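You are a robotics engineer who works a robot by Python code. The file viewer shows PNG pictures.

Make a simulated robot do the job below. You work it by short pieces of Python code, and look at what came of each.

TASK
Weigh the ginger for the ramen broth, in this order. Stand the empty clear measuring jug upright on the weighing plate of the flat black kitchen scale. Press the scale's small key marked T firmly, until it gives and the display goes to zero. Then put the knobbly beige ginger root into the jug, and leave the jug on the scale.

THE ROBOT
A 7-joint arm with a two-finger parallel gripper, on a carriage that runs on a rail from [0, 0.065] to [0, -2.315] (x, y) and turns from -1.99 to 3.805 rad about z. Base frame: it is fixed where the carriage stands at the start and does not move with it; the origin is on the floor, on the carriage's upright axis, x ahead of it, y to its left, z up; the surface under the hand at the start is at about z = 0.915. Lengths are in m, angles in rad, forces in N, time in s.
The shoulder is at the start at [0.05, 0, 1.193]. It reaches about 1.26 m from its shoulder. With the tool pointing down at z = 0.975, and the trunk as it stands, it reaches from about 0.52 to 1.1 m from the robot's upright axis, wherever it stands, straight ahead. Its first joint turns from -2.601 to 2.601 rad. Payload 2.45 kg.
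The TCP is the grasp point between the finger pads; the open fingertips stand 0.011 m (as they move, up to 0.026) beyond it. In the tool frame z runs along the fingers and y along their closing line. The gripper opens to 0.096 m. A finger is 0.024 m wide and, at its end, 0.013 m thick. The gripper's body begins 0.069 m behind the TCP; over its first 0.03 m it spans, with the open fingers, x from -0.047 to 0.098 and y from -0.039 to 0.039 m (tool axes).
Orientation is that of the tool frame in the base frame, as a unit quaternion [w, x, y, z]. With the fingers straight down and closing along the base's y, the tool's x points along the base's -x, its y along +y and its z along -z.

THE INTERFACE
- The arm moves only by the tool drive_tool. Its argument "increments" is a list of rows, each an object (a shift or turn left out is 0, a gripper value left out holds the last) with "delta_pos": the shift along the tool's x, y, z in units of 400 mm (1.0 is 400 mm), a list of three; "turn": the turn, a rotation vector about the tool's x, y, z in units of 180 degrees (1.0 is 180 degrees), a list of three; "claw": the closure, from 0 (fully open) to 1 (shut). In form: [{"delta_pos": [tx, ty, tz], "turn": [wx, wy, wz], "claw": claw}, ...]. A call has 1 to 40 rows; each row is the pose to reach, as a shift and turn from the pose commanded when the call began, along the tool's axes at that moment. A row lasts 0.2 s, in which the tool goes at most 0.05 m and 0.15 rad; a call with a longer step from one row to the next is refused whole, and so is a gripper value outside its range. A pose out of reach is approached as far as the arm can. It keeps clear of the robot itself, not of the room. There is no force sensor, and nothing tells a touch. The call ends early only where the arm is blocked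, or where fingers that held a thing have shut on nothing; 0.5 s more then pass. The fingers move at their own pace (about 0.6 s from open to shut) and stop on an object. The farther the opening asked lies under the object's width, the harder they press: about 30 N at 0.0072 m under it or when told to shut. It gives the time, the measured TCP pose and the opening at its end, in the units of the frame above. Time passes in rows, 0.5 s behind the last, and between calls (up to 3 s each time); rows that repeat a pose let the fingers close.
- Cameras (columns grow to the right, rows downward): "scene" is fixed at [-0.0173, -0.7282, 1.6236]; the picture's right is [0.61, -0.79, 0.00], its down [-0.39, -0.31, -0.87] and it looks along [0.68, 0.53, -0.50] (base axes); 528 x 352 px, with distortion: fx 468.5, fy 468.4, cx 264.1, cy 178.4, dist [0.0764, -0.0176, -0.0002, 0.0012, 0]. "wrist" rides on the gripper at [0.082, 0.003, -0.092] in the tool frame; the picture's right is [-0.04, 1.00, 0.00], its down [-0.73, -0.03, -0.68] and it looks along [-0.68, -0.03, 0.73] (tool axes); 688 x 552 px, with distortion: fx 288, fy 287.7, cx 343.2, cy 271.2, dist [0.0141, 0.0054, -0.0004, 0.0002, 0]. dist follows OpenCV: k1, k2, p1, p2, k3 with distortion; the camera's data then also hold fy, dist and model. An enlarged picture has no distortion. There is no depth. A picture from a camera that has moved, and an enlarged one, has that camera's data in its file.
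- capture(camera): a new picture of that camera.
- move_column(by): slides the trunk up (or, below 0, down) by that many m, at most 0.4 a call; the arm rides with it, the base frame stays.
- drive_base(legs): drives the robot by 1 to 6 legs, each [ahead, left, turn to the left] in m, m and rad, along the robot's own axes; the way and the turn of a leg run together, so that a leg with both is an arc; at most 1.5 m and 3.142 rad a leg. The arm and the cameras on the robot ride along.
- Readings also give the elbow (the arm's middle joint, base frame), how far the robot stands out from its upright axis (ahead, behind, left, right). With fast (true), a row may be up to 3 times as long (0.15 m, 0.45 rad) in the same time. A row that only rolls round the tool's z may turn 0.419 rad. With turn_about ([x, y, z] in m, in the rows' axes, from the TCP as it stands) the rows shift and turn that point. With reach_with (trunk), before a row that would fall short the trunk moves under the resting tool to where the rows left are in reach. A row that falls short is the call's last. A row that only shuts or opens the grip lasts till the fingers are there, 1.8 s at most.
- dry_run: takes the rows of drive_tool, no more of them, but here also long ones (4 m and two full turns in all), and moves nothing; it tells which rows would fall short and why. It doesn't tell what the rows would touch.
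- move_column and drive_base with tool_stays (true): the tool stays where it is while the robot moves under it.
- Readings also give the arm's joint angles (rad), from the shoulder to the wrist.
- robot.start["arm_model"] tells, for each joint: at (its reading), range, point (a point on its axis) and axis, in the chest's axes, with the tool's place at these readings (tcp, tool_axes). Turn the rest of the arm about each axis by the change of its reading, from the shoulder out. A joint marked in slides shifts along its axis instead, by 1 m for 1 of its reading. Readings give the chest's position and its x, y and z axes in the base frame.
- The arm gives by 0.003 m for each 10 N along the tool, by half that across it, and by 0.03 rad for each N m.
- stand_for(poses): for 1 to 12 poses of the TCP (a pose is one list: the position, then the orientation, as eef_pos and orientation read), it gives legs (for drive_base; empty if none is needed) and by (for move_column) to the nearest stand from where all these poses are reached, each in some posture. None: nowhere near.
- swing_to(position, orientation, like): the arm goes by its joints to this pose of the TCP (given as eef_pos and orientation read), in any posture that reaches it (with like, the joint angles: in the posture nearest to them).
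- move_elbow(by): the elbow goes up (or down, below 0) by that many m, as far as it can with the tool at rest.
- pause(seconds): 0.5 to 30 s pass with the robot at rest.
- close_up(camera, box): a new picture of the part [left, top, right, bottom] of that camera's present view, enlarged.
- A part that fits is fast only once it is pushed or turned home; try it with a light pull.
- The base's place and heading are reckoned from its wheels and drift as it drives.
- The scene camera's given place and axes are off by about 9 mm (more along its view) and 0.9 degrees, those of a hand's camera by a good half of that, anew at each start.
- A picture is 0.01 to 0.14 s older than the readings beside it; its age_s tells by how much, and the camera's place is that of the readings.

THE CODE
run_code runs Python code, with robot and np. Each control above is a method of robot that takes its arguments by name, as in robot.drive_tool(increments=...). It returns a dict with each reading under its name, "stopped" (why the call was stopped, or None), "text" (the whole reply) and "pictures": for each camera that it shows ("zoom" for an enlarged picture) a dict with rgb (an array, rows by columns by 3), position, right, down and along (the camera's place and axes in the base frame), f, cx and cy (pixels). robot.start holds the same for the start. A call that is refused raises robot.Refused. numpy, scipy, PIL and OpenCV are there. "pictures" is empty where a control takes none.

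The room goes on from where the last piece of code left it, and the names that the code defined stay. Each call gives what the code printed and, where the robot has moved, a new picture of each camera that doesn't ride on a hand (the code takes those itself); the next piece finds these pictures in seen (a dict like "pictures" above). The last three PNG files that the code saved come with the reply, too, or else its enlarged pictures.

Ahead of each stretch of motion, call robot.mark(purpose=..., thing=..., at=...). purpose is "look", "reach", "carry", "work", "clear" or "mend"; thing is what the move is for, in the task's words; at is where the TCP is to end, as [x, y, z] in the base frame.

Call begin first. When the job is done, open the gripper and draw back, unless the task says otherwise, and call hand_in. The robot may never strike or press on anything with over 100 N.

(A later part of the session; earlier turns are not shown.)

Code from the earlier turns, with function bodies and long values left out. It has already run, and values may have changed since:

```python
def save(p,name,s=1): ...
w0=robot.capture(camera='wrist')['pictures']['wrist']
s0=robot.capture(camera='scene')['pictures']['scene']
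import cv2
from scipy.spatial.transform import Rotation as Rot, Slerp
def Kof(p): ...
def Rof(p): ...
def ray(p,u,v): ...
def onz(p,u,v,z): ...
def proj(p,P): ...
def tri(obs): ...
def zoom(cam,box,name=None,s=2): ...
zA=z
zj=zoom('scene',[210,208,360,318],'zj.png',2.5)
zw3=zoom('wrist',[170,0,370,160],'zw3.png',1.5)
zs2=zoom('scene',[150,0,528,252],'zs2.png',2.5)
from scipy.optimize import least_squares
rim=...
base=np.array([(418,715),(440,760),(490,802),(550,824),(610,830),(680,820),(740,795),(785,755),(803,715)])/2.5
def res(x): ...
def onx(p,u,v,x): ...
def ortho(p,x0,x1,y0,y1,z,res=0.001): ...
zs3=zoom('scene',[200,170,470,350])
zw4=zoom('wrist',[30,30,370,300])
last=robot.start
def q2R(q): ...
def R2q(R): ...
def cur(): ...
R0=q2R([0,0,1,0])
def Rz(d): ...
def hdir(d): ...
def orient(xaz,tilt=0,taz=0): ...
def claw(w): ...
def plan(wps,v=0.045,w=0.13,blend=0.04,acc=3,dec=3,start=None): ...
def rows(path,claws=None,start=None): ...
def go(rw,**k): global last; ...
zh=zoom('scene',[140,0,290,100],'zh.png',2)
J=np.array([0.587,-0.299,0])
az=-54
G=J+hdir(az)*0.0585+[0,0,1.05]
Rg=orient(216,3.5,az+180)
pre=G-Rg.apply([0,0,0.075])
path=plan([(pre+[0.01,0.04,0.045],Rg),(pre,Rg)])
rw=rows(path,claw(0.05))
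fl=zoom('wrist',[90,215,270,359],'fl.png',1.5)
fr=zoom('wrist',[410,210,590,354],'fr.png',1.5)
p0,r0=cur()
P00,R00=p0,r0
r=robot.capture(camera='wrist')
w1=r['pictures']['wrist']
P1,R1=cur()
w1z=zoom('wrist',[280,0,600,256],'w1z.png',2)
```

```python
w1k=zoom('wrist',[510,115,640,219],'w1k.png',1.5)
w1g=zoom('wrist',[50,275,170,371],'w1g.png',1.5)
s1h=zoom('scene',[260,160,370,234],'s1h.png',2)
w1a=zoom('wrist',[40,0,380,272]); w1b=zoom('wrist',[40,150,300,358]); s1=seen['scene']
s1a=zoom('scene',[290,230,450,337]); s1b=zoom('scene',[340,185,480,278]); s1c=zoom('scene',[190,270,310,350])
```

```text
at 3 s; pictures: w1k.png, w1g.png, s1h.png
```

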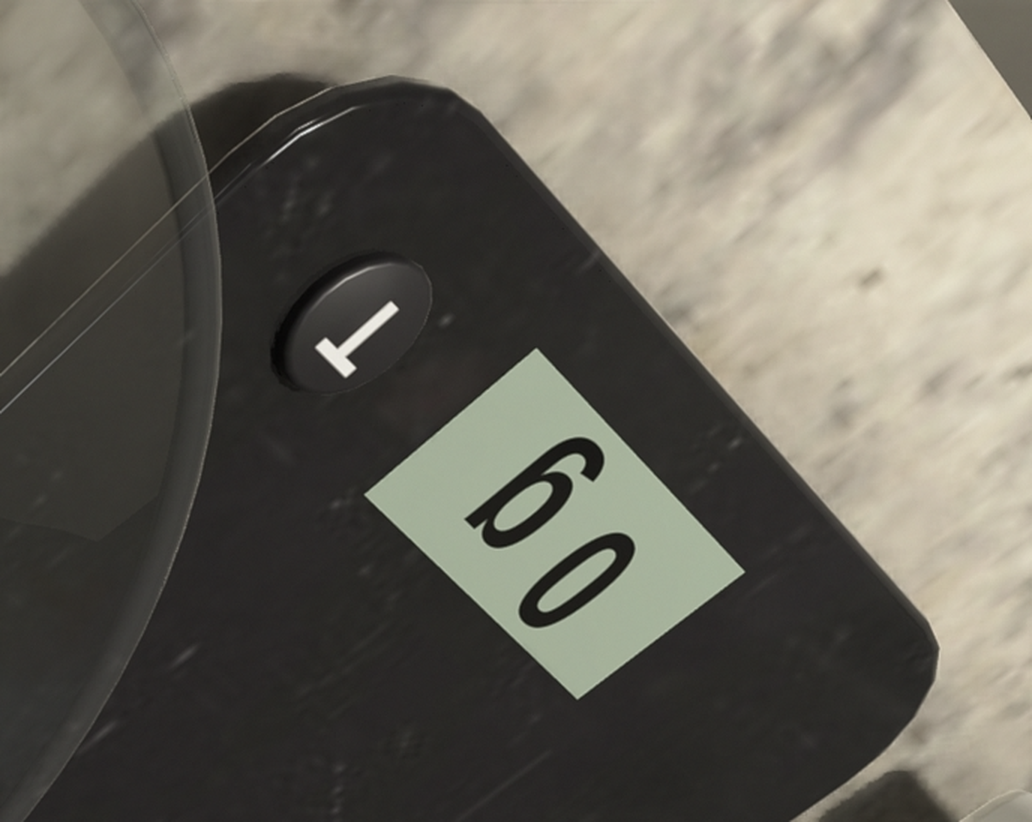

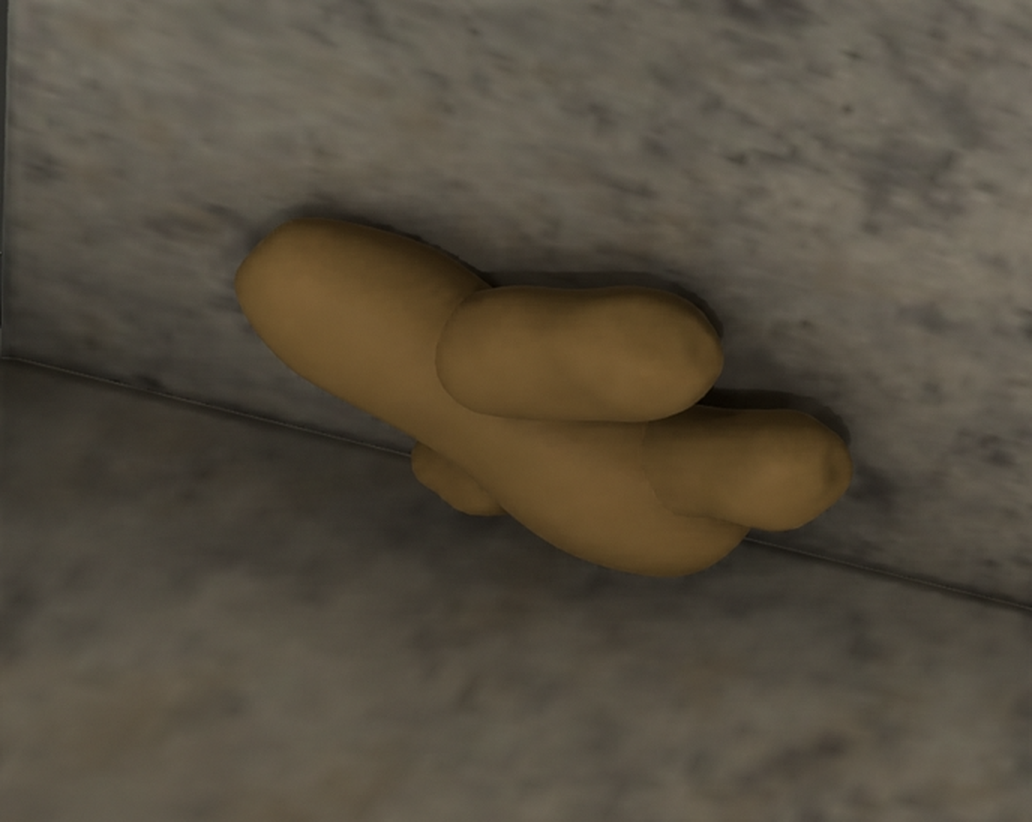

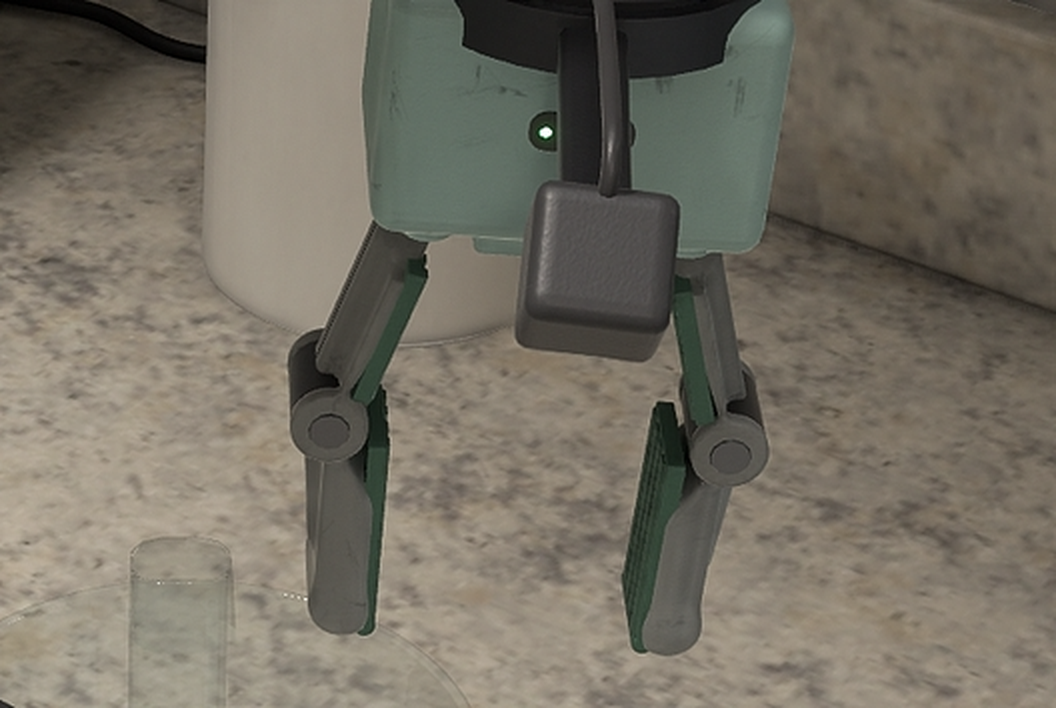

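```python
print('cam in tool',R1.inv().apply(w1['position']-P1),R1.inv().as_matrix()@Rof(w1))
def nrm(p,u,v):
    return cv2.undistortPoints(np.array([[[u,v]]],float),Kof(p),np.array(p.get('dist',np.zeros(5)),float))[0,0]
def sc(u,v,s): return (u+.5)/s-.5,(v+.5)/s-.5
def hp(a):
    g=cv2.cvtColor(a,cv2.COLOR_RGB2GRAY).astype(np.float32); return cv2.GaussianBlur(g,(0,0),1.3)/(cv2.GaussianBlur(g,(0,0),9)+1)
def match(pa,pb,va,vb,box,z=0.915,h=22,m=14,thr=0.72,step=30):
    x0,x1,y0,y1=box; A=ortho(pa,*box,z);B=ortho(pb,*box,z);a=hp(A);b=hp(B);out=[]
    for i in range(h+m,a.shape[0]-h-m,step):
        for j in range(h+m,a.shape[1]-h-m,step):
            if A[i-h:i+h+1,j-h:j+h+1].sum(2).min()<60 or B[i-h-4:i+h+5,j-h-4:j+h+5].sum(2).min()<60: continue
            c=cv2.matchTemplate(b[i-h-m:i+h+m+1,j-h-m:j+h+m+1],a[i-h:i+h+1,j-h:j+h+1],cv2.TM_CCOEFF_NORMED)
            k,l=np.unravel_index(c.argmax(),c.shape)
            if c.max()<thr or min(k,l)==0 or max(k,l)==2*m: continue
            dk=.5*(c[k-1,l]-c[k+1,l])/(c[k-1,l]-2*c[k,l]+c[k+1,l]);dl=.5*(c[k,l-1]-c[k,l+1])/(c[k,l-1]-2*c[k,l]+c[k,l+1])
            Pa=np.array([x1-i*.001,y1-j*.001,z]);Pb=Pa-np.array([k-m+dk,l-m+dl,0])*.001
            out.append((va,nrm(pa,*proj(pa,Pa)[0]),vb,nrm(pb,*proj(pb,Pb)[0]),Pb-Pa))
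    print(va,vb,len(out),np.median([o[4] for o in out],0) if out else None); return out
box=(.45,1.08,-.58,.03)
M=match(zs3,zw4,'S',0,box)+match(zs3,w1a,'S',1,box)+match(s1a,w1a,'S',1,box)+match(s1b,w1b,'S',1,box)+match(zw4,w1b,0,1,box)+match(s1c,w1z,'S',1,box,step=20)+match(zA,w1z,'S',1,box,step=20)+match(zw4,w1a,0,1,box)
views={'S':s0,0:w0,1:w1}; tool={0:(P00,R00),1:(P1,R1)}
def O(v,p,u,vv,s): return (v,nrm(p,*sc(u,vv,s)))
free=[[O('S',zA,208,344,2),O(1,w1k,577,699,1.5)],[O('S',zA,316,403,2),O(1,w1k,364,494,1.5)],[O('S',zA,274,435,2),O(1,w1k,537,348,1.5)],[O('S',zA,166,374,2),O(1,w1k,745,572,1.5)],
      [O('S',zA,341,438,2),O(1,w1k,360,334,1.5)],[O('S',zA,527,183,2),O(0,zw3,514,400,1.5)],[O('S',zs2,542,392,2.5),O(0,w0,428,514,1.5)]]
# gripper points: (view of tool, camera, obs, point maker)
gp=[(0,0,O(0,fl,745,92,1.5)[1],lambda g:[g[0],-.048,.011]),(0,0,O(0,fl,838,333,1.5)[1],lambda g:[-g[0],-.048,.011]),
    (0,0,O(0,fr,251,77,1.5)[1],lambda g:[g[0],.048,.011]),(0,0,O(0,fr,186,328,1.5)[1],lambda g:[-g[0],.048,.011]),
    (0,0,O(0,fl,235,594,1.5)[1],lambda g:[g[1],-.048-g[2],g[3]]),(0,0,O(0,fr,765,560,1.5)[1],lambda g:[g[1],.048+g[2],g[3]]),
    (0,'S',O(0,zh,541,488,2)[1],lambda g:[g[1],-.048-g[2],g[3]]),(0,'S',O(0,zh,253,417,2)[1],lambda g:[g[1],.048+g[2],g[3]]),
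    (1,1,O(0,w1,441,567,2)[1],lambda g:[g[1],-.025-g[2],g[4]]),(1,1,O(0,w1,900,556,2)[1],lambda g:[g[1],.025+g[2],g[4]]),
    (1,'S',O(0,s1h,730,456,2)[1],lambda g:[g[1],-.025-g[2],g[4]]),(1,'S',O(0,s1h,328,430,2)[1],lambda g:[g[1],.025+g[2],g[4]])]
def orth(A): return Rot.from_matrix(A).as_matrix()
def poses(x):
    out={};T={}
    for v,p in views.items():
        R=orth(Rof(p));t=np.array(p['position']); c=x[0:6] if v=='S' else x[6:12]
        t=t+R@c[:3];R=R@Rot.from_rotvec(c[3:]).as_matrix()
        if v!='S':
            n=x[18+6*v:24+6*v];N=Rot.from_rotvec(n[3:]);pt,rt=tool[v]
            t=pt+n[:3]+N.apply(t-pt);R=N.as_matrix()@R;T[v]=(pt+n[:3],N*rt)
        out[v]=(t,R)
    return out,T
def triC(C,obs):
    A=np.zeros((3,3));b=np.zeros(3)
    for v,n in obs:
        t,R=C[v];r=R@np.r_[n,1];r/=np.linalg.norm(r);Q=np.eye(3)-np.outer(r,r);A+=Q;b+=Q@t
    return np.linalg.solve(A,b)
def bares(x):
    C,T=poses(x);r=[]
    def hit(v,n): t,R=C[v];d=R@np.r_[n,1];return (t+d*(x[12]-t[2])/d[2])[:2]
    for va,na,vb,nb,_ in M:
        e=(hit(va,na)-hit(vb,nb))/.001; r+=list(e/np.sqrt(np.sqrt(1+e@e)))
    for obs in free:
        X=triC(C,obs)
        for v,n in obs: t,R=C[v];c=R.T@(X-t);r+=list((c[:2]/c[2]-n)/.0008)
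    for tv,cv,n,f in gp:
        X=T[tv][0]+T[tv][1].apply(f(x[13:18]));t,R=C[cv];c=R.T@(X-t);r+=list((c[:2]-n*c[2])/.0007)
    r+=list(x[0:3]/.007)+list(x[3:6]/.01)+list(x[6:9]/.0035)+list(x[9:12]/.006)+[(x[12]-.915)/.003,(x[13]-.012)/.001]
    for v in tool: n=x[18+6*v:24+6*v];r+=list(n[:3]/.0006)+list(n[3:]/.002)
    return np.array(r)
def BA():
    global xb
    x0=np.zeros(18+6*len(tool));x0[12:18]=[.915,.012,.015,.008,-.04,-.028]
    s=least_squares(bares,x0,x_scale=.003);xb=s.x
    print('rms',np.sqrt(np.mean(s.fun**2)),'\nscene',xb[:6],'\nwrist',xb[6:12],'\nZ,g',xb[12:18],'\nnoise',xb[18:].reshape(-1,6))
    C,T=poses(xb)
    for o in free: print(triC(C,o))
def fix(p,v):
    q=dict(p)
    if v=='W':
        R=orth(Rof(p));t=np.array(p['position'])+R@xb[6:9];R=R@Rot.from_rotvec(xb[9:12]).as_matrix()
    else: t,R=poses(xb)[0][v]
    q['position']=t;q['right'],q['down'],q['along']=R.T;return q
BA()
rimw=[(1105,660),(1092,560),(1085,790),(1040,885),(970,975),(870,1060),(239,830),(250,950),(290,1035),(262,700),(310,612)]
basew=[(693,470),(665,595),(504,733),(390,725),(660,360),(330,682)]
def res(x):
    cx,cy,r0,r1,h,ri,zi=x;Z=xb[12];a=fix(zj,'S');b=fix(w1z,1)
    f=lambda p,u,v,z,r:np.hypot(*(onz(p,u,v,z)[:2]-[cx,cy]))-r
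    return np.array([f(a,u-.3,v-.3,Z+h,r1) for u,v in rim]+[f(a,u-.3,v-.3,Z+.001,r0) for u,v in base]+[f(b,*sc(u,v,2),Z+h,r1) for u,v in rimw]+[f(b,*sc(u,v,2),Z+zi,ri) for u,v in basew])
s=least_squares(res,[.585,-.297,.05,.06,.14,.048,.004]);print(s.x,s.fun);jug=s.x
print('spout',onz(fix(w1z,1),*sc(765,213,2),xb[12]+jug[4]))
```

```text
cam in tool [ 0.0818  0.0033 -0.0896] [[-0.0397 -0.7344 -0.6777]
 [ 0.9992 -0.0303 -0.0259]
 [-0.0016 -0.6781  0.7349]]
S 0 132 [ 0.0045 -0.0073  0.    ]
S 1 37 [ 0.0068 -0.0047  0.    ]
S 1 39 [ 0.007  -0.0043  0.    ]
S 1 31 [ 0.0061 -0.0059  0.    ]
0 1 30 [0.004  0.0017 0.    ]
S 1 9 [ 0.0113 -0.0041  0.    ]
S 1 35 [ 0.0095 -0.0046  0.    ]
0 1 19 [0.0041 0.0012 0.    ]
rms 0.530697172660582 
scene [-0.004   0.0024  0.0121  0.0029  0.0094  0.0028] 
wrist [ 0.0017 -0.0007  0.0014 -0.0033  0.0075 -0.0006] 
Z,g [ 0.9127  0.0122  0.0126  0.0135 -0.0349 -0.0192] 
noise [[-0.     -0.      0.0001  0.001   0.0001  0.0011]
 [-0.     -0.      0.0001 -0.0001 -0.0006 -0.0004]]
[ 0.5354 -0.055   0.9298]
[ 0.5353 -0.1164  0.9308]
[ 0.5114 -0.117   0.9314]
[ 0.5114 -0.0561  0.9307]
[ 0.5238 -0.1415  0.9341]
[ 0.6997 -0.0857  0.9301]
[ 0.9884 -0.0861  1.1428]
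[ 0.5932 -0.2959  0.0502  0.0601  0.1445  0.0467  0.0063] [-0.0008 -0.0005 -0.0003 -0.001  -0.0019  0.0006 -0.0009 -0.0006 -0.0002
 -0.0001  0.0004  0.0003 -0.0003 -0.0001  0.0002 -0.0001 -0.0005 -0.0008
 -0.0003  0.0007  0.0013 -0.0002 -0.0003  0.0006  0.001   0.0012  0.0015
 -0.0004  0.0004  0.0013  0.0001 -0.0003  0.0003 -0.0001  0.0003 -0.0003
  0.0006 -0.0009]
spout [ 0.5357 -0.3388  1.0572]
at 3 s; pictures: none, as the robot has not moved
```

```python
J=np.array([jug[0],jug[1],0]); az=-54
G=J+hdir(az)*0.0582+[0,0,1.051]
Rg=orient(216,3.9,az+180)
path=plan([(G,Rg)],v=0.03,acc=2,dec=2.5)
cl=list(np.linspace(claw(.05),claw(.028),len(path)))
robot.mark(purpose='reach',thing='clear measuring jug',at=G.tolist())
go(rows(path+[path[-1]],cl+[1.0]))
P2,R2=cur()
w2=robot.capture(camera='wrist')['pictures']['wrist'];save(w2,'w2.png',1.5)
s2j=zoom('scene',[210,208,360,318],'s2j.png',2.5)
```

```text
t: 5.1
eef_pos: [0.6293, -0.3433, 1.0492]
orientation: [-0.012, -0.31, 0.95, 0.032]
gripper_width: 0.0049
joint angles: [0.543, 1.676, 0.115, 0.115, 0.024, -1.738, -1.171]
elbow: [0.5528, -0.3038, 1.251]
joints allow a turn about the tool's z of: [4.189, -1.745]
trunk travel left (down, up): [-0.698, 0.012]
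robot x, y, heading: [-0.001, -0.0028, 0.002]
stands out: [0.691, 0.267, 0.276, 2.525]
chest position: [-0.0003, 0.0007, 1.1931]
chest axes: [[1.0, 0.0, 0.0], [0.0, 1.0, 0.0], [0.0, 0.0, 1.0]]
at 5 s; pictures: scene, w2.png, s2j.png
```

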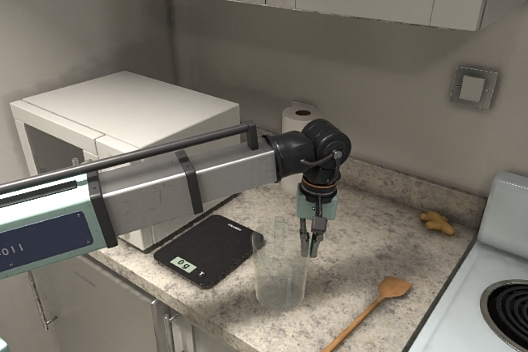

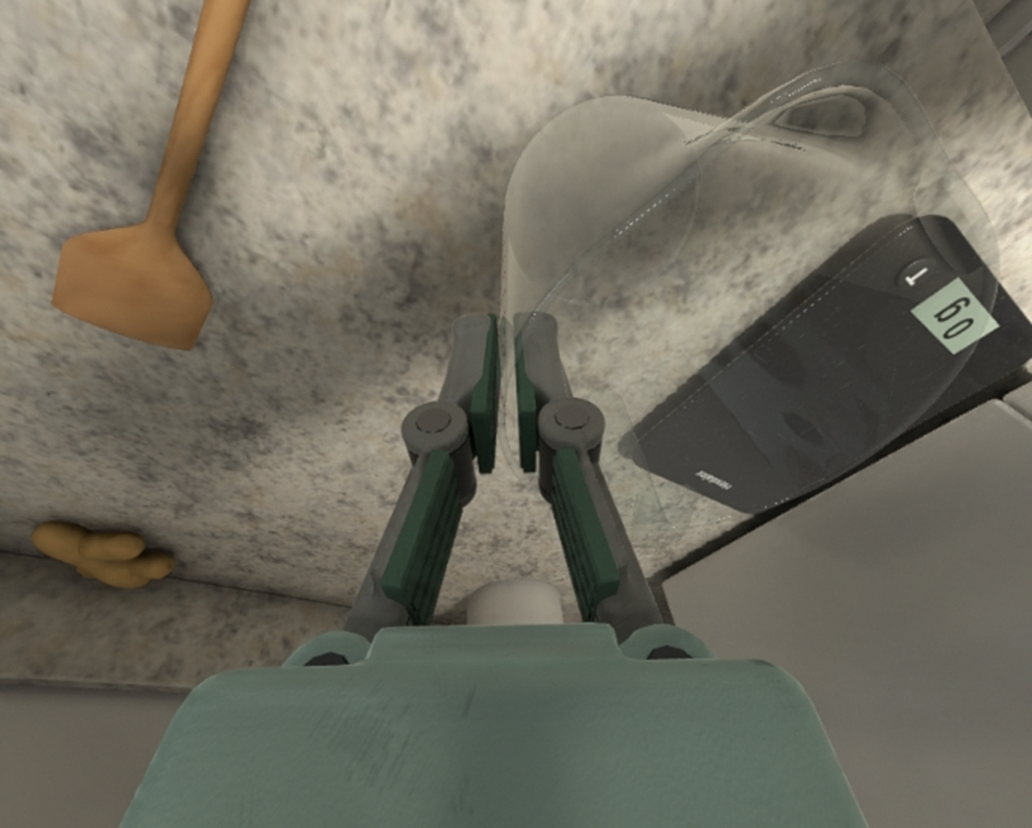

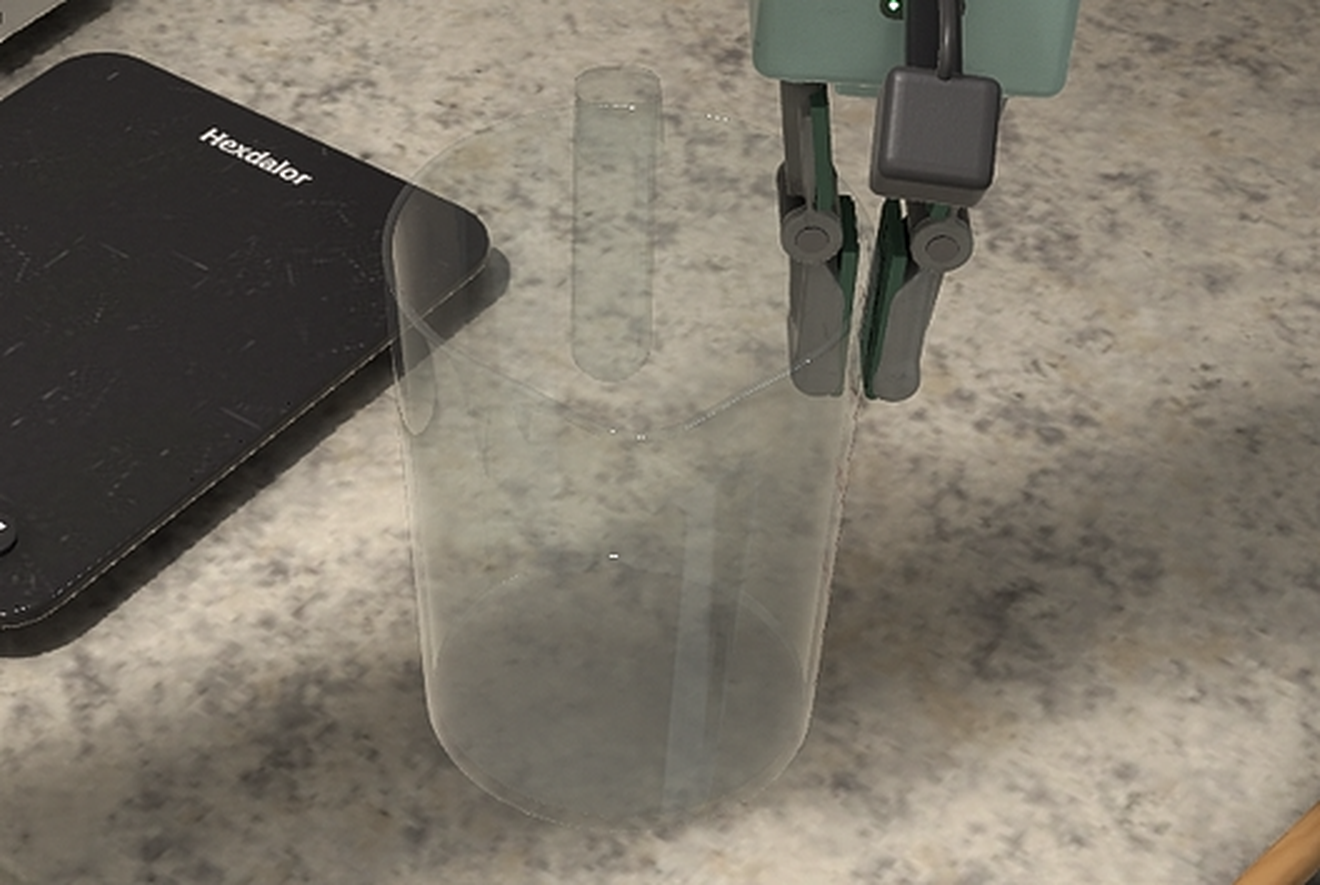

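```python
w2a=zoom('wrist',[0,0,340,272]); w2b=zoom('wrist',[0,190,280,414]); w2k=zoom('wrist',[560,140,688,242]); w2g=zoom('wrist',[10,320,130,416])
Jc=J+hdir(-54)*0.002
Jt=np.array([0.632,-0.087,0])
Rp=Rz(-36)*R2
off=Rz(-36).apply(P2-Jc)
Pp=Jt+off+[0,0,0.018]
print(Pp)
path=plan([(P2+[0,0.004,0.06],R2),(Pp+[0,-0.02,0.045],Rp),(Pp+[0,0,0.014],Rp)],v=0.035,w=0.11,blend=0.03)
robot.mark(purpose='carry',thing='clear measuring jug',at=Pp.tolist())
go(rows(path,1.0))
P3,R3=cur()
w3=robot.capture(camera='wrist')['pictures']['wrist'];save(w3,'w3.png',1.5)
s3j=zoom('scene',[130,160,330,294],'s3j.png',2.5)
```

```text
[ 0.6334 -0.1446  1.0672]
t: 8.0
eef_pos: [0.6332, -0.1434, 1.0822]
orientation: [0.001, -0.001, 0.999, 0.036]
gripper_width: 0.0049
joint angles: [0.267, 1.744, 0.077, 0.077, 0.07, -1.763, -0.257]
elbow: [0.5359, -0.1301, 1.283]
joints allow a turn about the tool's z of: [3.142, -2.618]
trunk travel left (down, up): [-0.698, 0.012]
robot x, y, heading: [-0.001, -0.0028, 0.002]
stands out: [0.68, 0.267, 0.277, 2.525]
chest position: [-0.0002, 0.0007, 1.1931]
chest axes: [[1.0, 0.0, -0.0001], [0.0, 1.0, 0.0], [0.0001, 0.0, 1.0]]
at 8 s; pictures: scene, w3.png, s3j.png
```

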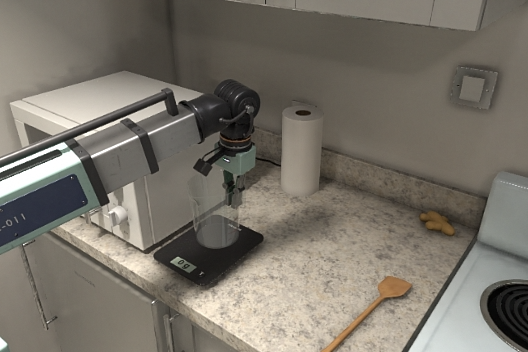

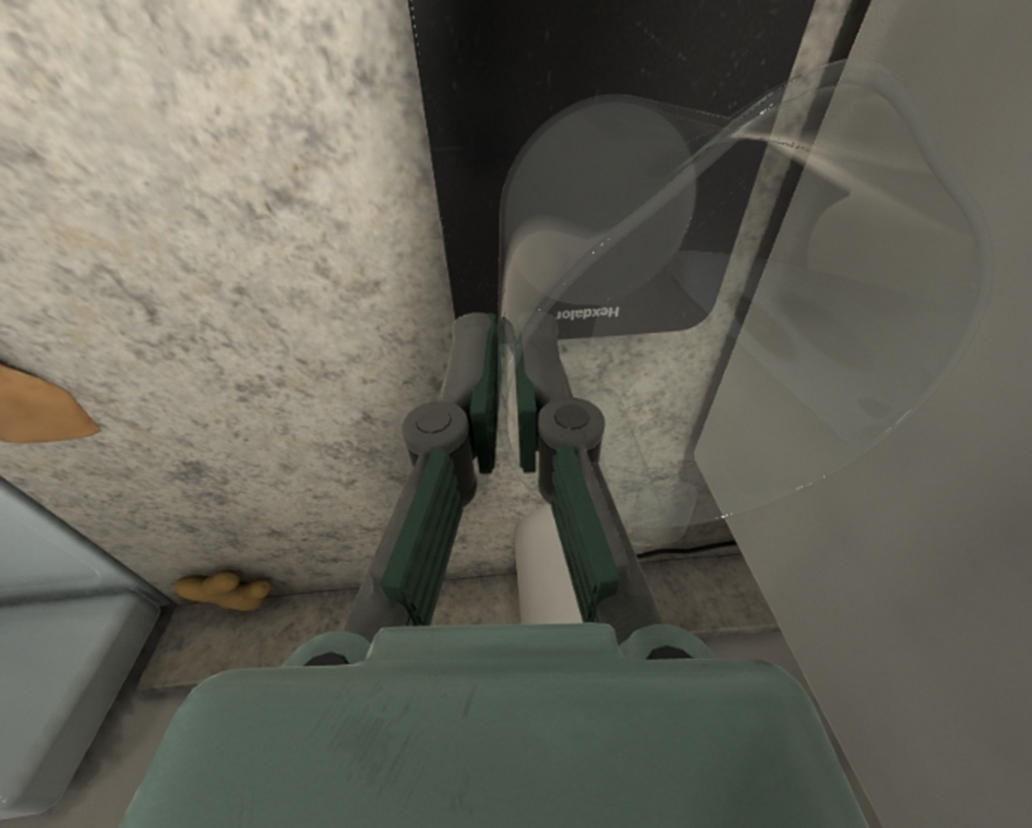

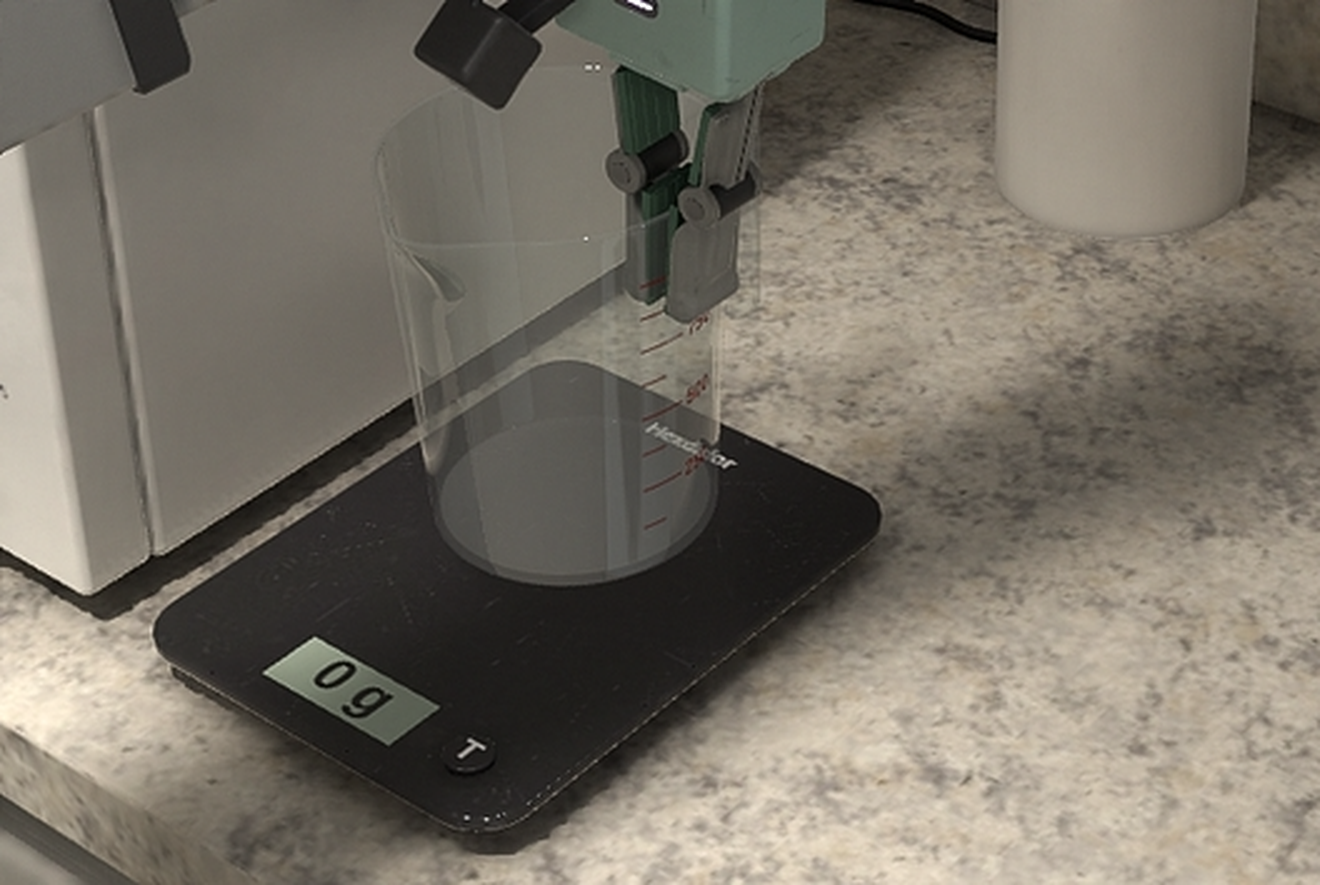

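```python
w3a=zoom('wrist',[0,0,300,240]); w3b=zoom('wrist',[40,200,320,424]); w3g=zoom('wrist',[95,350,205,438]); w3s=zoom('wrist',[0,330,200,552]); w3l=zoom('wrist',[340,170,460,266])
path=plan([(P3+[0,0,-0.0155],R3)],v=0.008,acc=1.5,dec=2.5)
go(rows(path,1.0))
P4,R4=cur()
s4j=zoom('scene',[130,160,330,294],'s4j.png',2.5)
```

```text
t: 9.1
eef_pos: [0.6334, -0.144, 1.0671]
orientation: [-0.003, -0.002, 0.999, 0.038]
gripper_width: 0.0049
joint angles: [0.269, 1.719, 0.077, 0.077, 0.073, -1.744, -0.26]
elbow: [0.5398, -0.134, 1.2688]
joints allow a turn about the tool's z of: [3.142, -2.618]
trunk travel left (down, up): [-0.698, 0.012]
robot x, y, heading: [-0.001, -0.0028, 0.002]
stands out: [0.681, 0.267, 0.276, 2.525]
chest position: [-0.0002, 0.0007, 1.1931]
chest axes: [[1.0, 0.0, -0.0001], [0.0, 1.0, 0.0], [0.0001, 0.0, 1.0]]
at 9 s; pictures: scene, s4j.png
```

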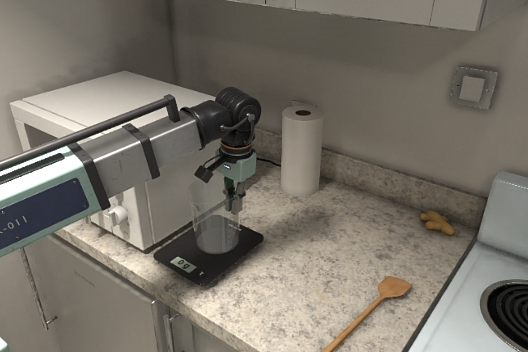

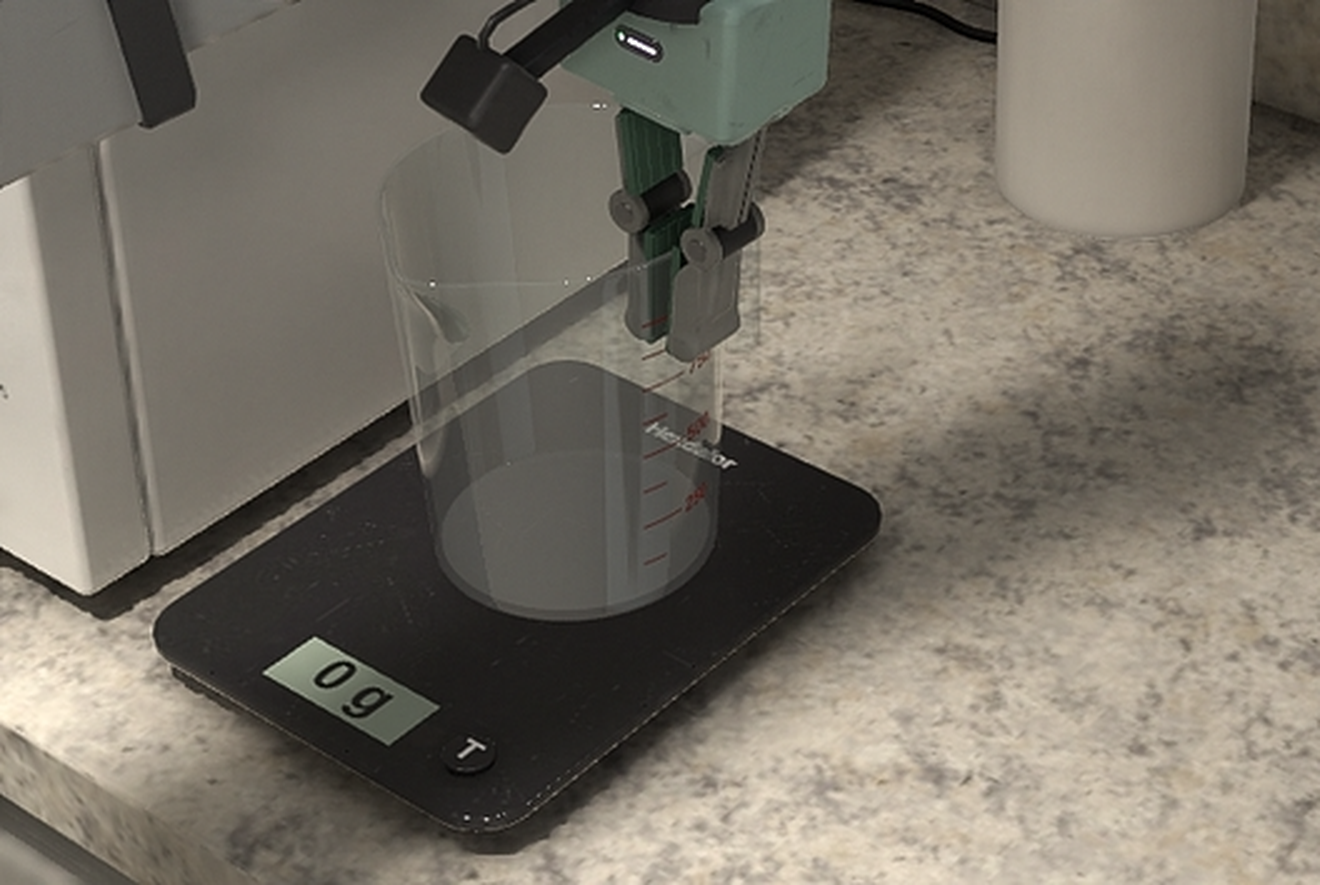

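```python
views[2]=w2;views[3]=w3;tool[2]=(P2,R2);tool[3]=(P3,R3)
M+=match(s1a,w2a,'S',2,box,z=.913)+match(w1a,w2a,1,2,box,z=.913)+match(zw4,w2b,0,2,box,z=.913)+match(zs3,w3a,'S',3,box,z=.913)+match(w1a,w3a,1,3,box,z=.913)+match(zw4,w3b,0,3,box,z=.913)+match(w2a,w3a,2,3,box,z=.913)
BA()
w4l=zoom('wrist',[320,50,520,242],'w4l.png',1.5); save(w2k,'w2k.png',1.5)
s4k=zoom('scene',[160,215,270,288],'s4k.png',2)
```

```text
S 2 19 [ 0.0061 -0.0043  0.    ]
1 2 23 [0.     0.0004 0.    ]
0 2 46 [0.0041 0.0035 0.    ]
S 3 17 [ 0.0053 -0.0057  0.    ]
1 3 4 [-0.0024 -0.0012  0.    ]
0 3 67 [0.0022 0.0022 0.    ]
2 3 3 [-0.0025 -0.0016  0.    ]
rms 0.47085202767788153 
scene [-0.0045  0.0025  0.0119  0.003   0.01    0.0025] 
wrist [ 0.0017 -0.0009  0.0012 -0.0047  0.0079 -0.0006] 
Z,g [ 0.9124  0.0122  0.0127  0.0135 -0.035  -0.0193] 
noise [[ 0.     -0.     -0.0001  0.0011  0.0004  0.0011]
 [ 0.0002 -0.     -0.0001 -0.001  -0.     -0.0005]
 [-0.0002 -0.0002  0.0004  0.0007 -0.0019  0.0002]
 [-0.0001  0.0002 -0.0001  0.0009  0.0004 -0.0002]]
[ 0.5356 -0.0549  0.9296]
[ 0.5356 -0.1163  0.9306]
[ 0.5116 -0.1169  0.9312]
[ 0.5116 -0.056   0.9304]
[ 0.524  -0.1414  0.9338]
[ 0.7001 -0.0857  0.9299]
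[ 0.9889 -0.0861  1.1427]
at 9 s; pictures: w4l.png, w2k.png, s4k.png
```

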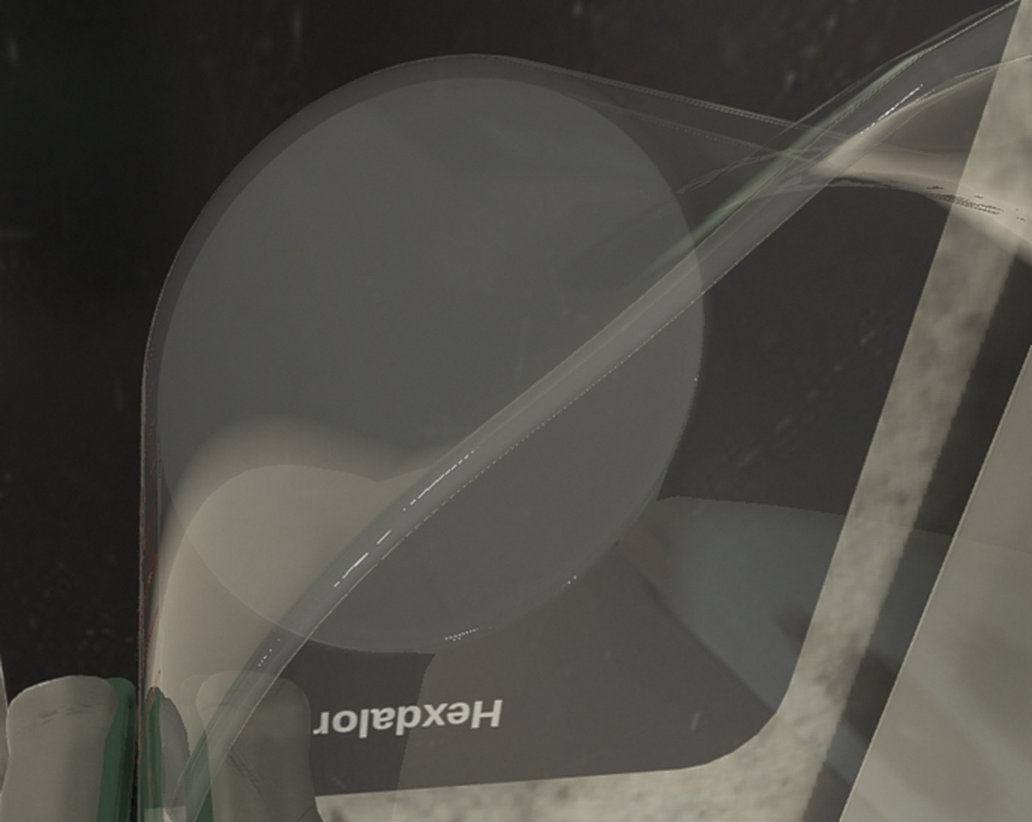

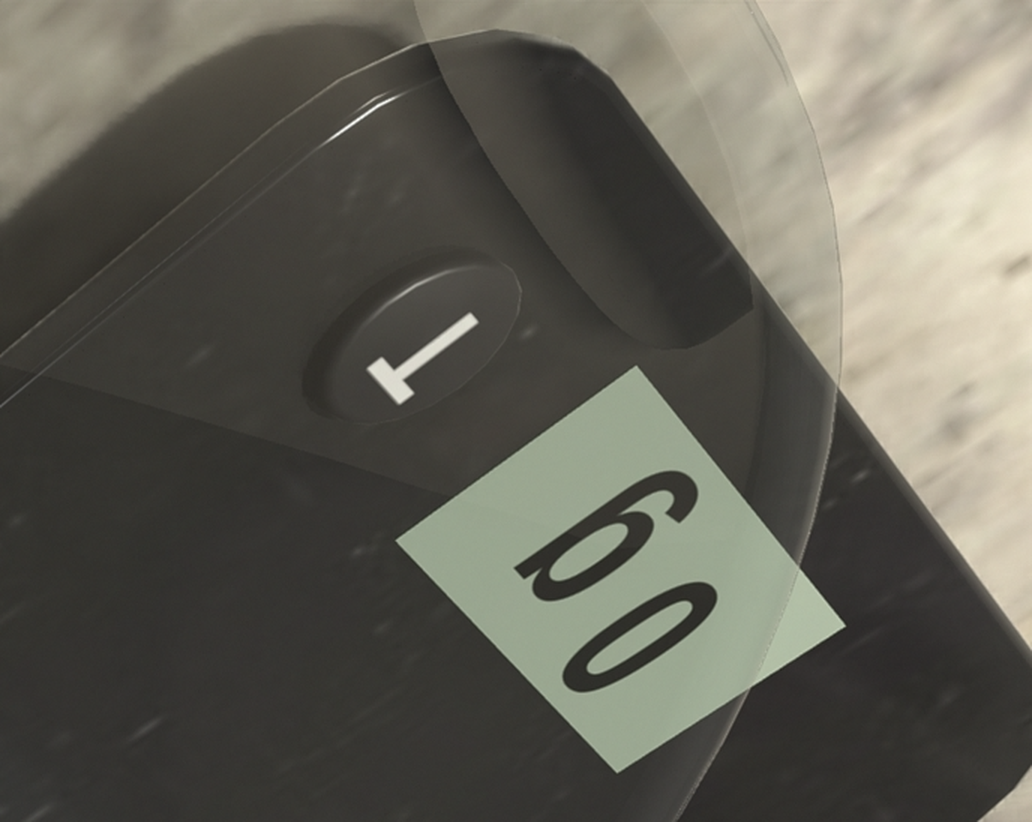

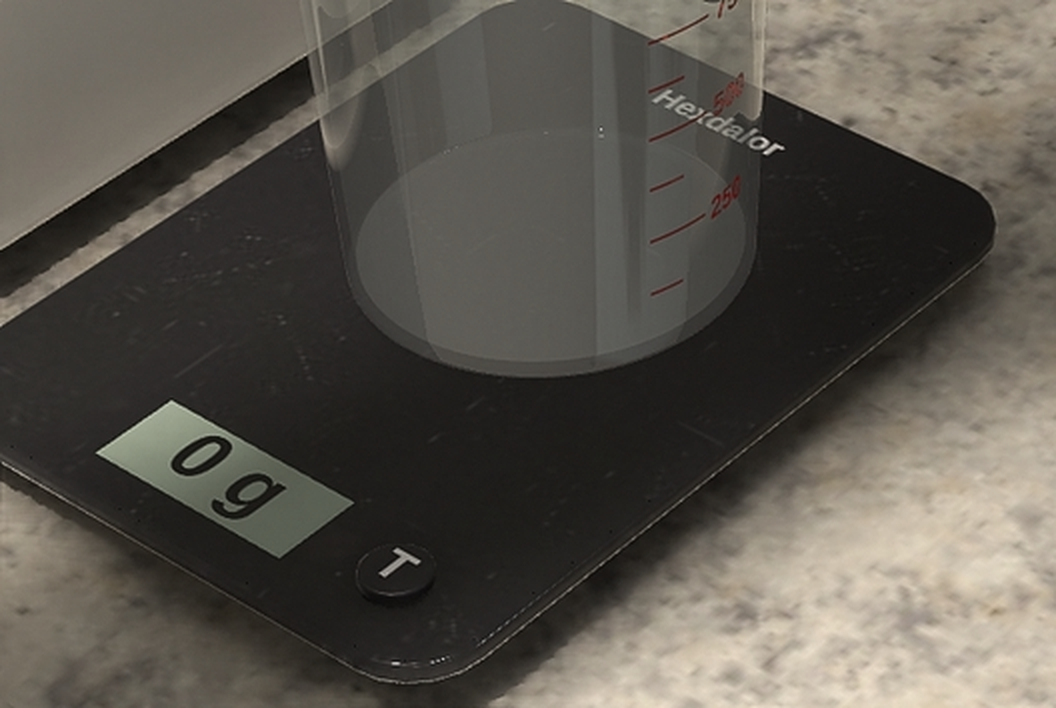

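```python
go(rows([(P4+[0,0,-0.002],R4)],1.0))
P5,R5=cur()
s5k=zoom('scene',[160,215,270,288],'s5k.png',2)
```

```text
t: 9.4
eef_pos: [0.6334, -0.144, 1.0669]
orientation: [-0.002, -0.002, 0.999, 0.038]
gripper_width: 0.0049
joint angles: [0.269, 1.719, 0.077, 0.077, 0.073, -1.744, -0.26]
elbow: [0.5408, -0.1332, 1.2691]
joints allow a turn about the tool's z of: [3.142, -2.618]
trunk travel left (down, up): [-0.698, 0.012]
robot x, y, heading: [-0.001, -0.0028, 0.002]
stands out: [0.681, 0.267, 0.276, 2.525]
chest position: [-0.0003, 0.0007, 1.1931]
chest axes: [[1.0, 0.0, 0.0], [0.0, 1.0, 0.0], [0.0, 0.0, 1.0]]
at 9 s; pictures: scene, s5k.png
```

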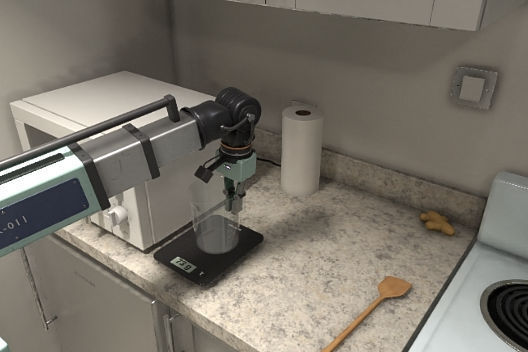

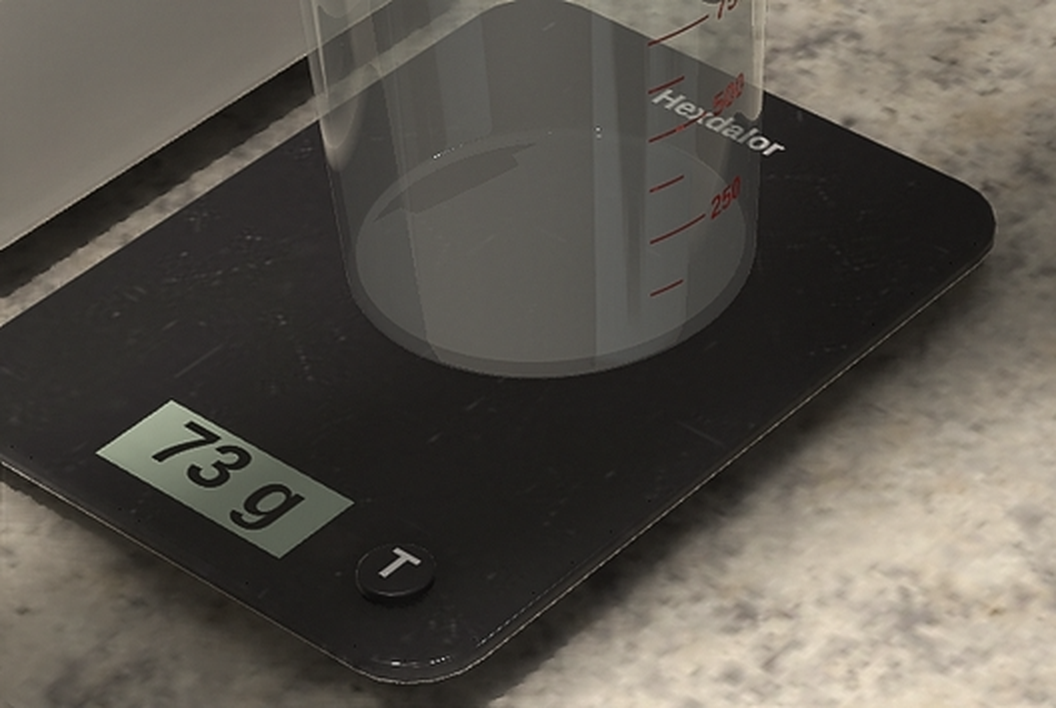

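```python
free[0].append(O(2,w2k,617,773,1.5));free[1].append(O(2,w2k,396,540,1.5));free[2].append(O(2,w2k,637,366,1.5));free[3].append(O(2,w2k,846,627,1.5));free[4].append(O(2,w2k,428,353,1.5))
BA()
Key=triC(poses(xb)[0],free[4])
Pc=P4+[0,0,-0.002]
up=Pc+[0,-0.005,0.062]
Rk=orient(125)
hov=np.array([Key[0],Key[1],0.98])
path=plan([(up,R4),([Key[0]+0.004,Key[1]-0.012,1.115],orient(143)),([Key[0],Key[1],1.04],Rk),(hov,Rk)],v=0.035,w=0.135,blend=0.02,start=(Pc,R4))
cl=[claw(.03) if (p[0]>0.61) else 1.0 for p,_ in path]
rw=rows([(Pc,R4)]+path,[claw(.03)]+cl,start=(Pc,R4))
for (p,r),c in zip(path,cl): print(p,round(c,2))
print(robot.dry_run(increments=rw)['text'])
```

```text
rms 0.46940588026421565 
scene [-0.0044  0.0026  0.0119  0.003   0.0099  0.0025] 
wrist [ 0.0016 -0.0009  0.0012 -0.0046  0.0081 -0.0006] 
Z,g [ 0.9124  0.0122  0.0127  0.0135 -0.035  -0.0193] 
noise [[ 0.     -0.     -0.0001  0.001   0.0004  0.0011]
 [ 0.0003 -0.     -0.0002 -0.001  -0.0001 -0.0007]
 [-0.0002 -0.0002  0.0005  0.0007 -0.0017  0.0005]
 [-0.0001  0.0002 -0.0001  0.0009  0.0004 -0.0003]]
[ 0.5355 -0.0549  0.9296]
[ 0.5356 -0.1163  0.9306]
[ 0.5117 -0.1168  0.9311]
[ 0.5116 -0.0559  0.9304]
[ 0.524  -0.1415  0.9338]
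[ 0.7001 -0.0856  0.9299]
[ 0.9889 -0.0861  1.1427]
[ 0.6334 -0.1446  1.0728] 0.69
[ 0.6334 -0.1461  1.0914] 0.69
[ 0.6318 -0.1484  1.1182] 0.69
[ 0.6166 -0.1497  1.1252] 0.69
[ 0.5961 -0.1506  1.1228] 1.0
[ 0.5756 -0.1514  1.1205] 1.0
[ 0.555  -0.1523  1.1181] 1.0
[ 0.5353 -0.1529  1.1146] 1.0
[ 0.5269 -0.1501  1.0942] 1.0
[ 0.5253 -0.1453  1.0638] 1.0
[ 0.5241 -0.1418  1.0327] 1.0
[ 0.524  -0.1415  1.0042] 1.0
[ 0.524  -0.1415  0.9866] 1.0
[ 0.524  -0.1415  0.98  ] 1.0
every row is in reach
at 9 s; pictures: scene
```

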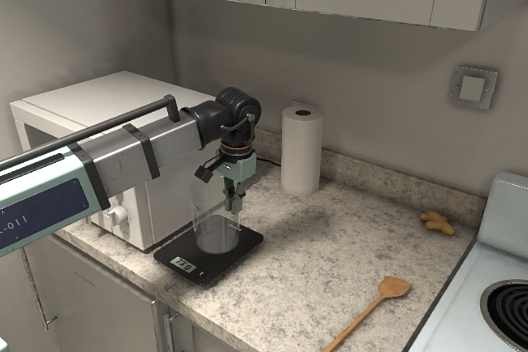

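```python
robot.mark(purpose='clear',thing='clear measuring jug',at=Pc.tolist())
go(rw[:1])
robot.mark(purpose='reach',thing='key marked T',at=hov.tolist())
go(rw[1:])
P6,R6=cur()
w6=robot.capture(camera='wrist')['pictures']['wrist'];save(w6,'w6.png',1.5)
w6k=zoom('wrist',[250,110,430,254],'w6k.png',1.5)
s6k=zoom('scene',[140,195,280,288],'s6k.png',2.5)
```

```text
t: 10.2
eef_pos: [0.6332, -0.1442, 1.0645]
orientation: [0.001, -0.002, 0.999, 0.036]
gripper_width: 0.03
joint angles: [0.269, 1.716, 0.075, 0.075, 0.072, -1.733, -0.26]
elbow: [0.5354, -0.1344, 1.2661]
joints allow a turn about the tool's z of: [3.142, -2.618]
trunk travel left (down, up): [-0.698, 0.012]
robot x, y, heading: [-0.001, -0.0028, 0.002]
stands out: [0.68, 0.267, 0.276, 2.525]
chest position: [-0.0003, 0.0007, 1.1931]
chest axes: [[1.0, 0.0, 0.0], [0.0, 1.0, 0.0], [0.0, 0.0, 1.0]]
t: 13.5
eef_pos: [0.5231, -0.1401, 0.9771]
orientation: [0.001, 0.463, 0.886, 0.0]
gripper_width: 0.0
joint angles: [0.29, 1.574, 0.017, 0.017, -0.002, -1.573, 0.674]
elbow: [0.4266, -0.1132, 1.1963]
joints allow a turn about the tool's z of: [2.269, -3.665]
trunk travel left (down, up): [-0.698, 0.012]
robot x, y, heading: [-0.001, -0.0028, 0.002]
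stands out: [0.569, 0.267, 0.276, 2.525]
chest position: [-0.0003, 0.0007, 1.1931]
chest axes: [[1.0, 0.0, 0.0], [0.0, 1.0, 0.0], [0.0, 0.0, 1.0]]
at 13 s; pictures: scene, w6.png, w6k.png, s6k.png
```

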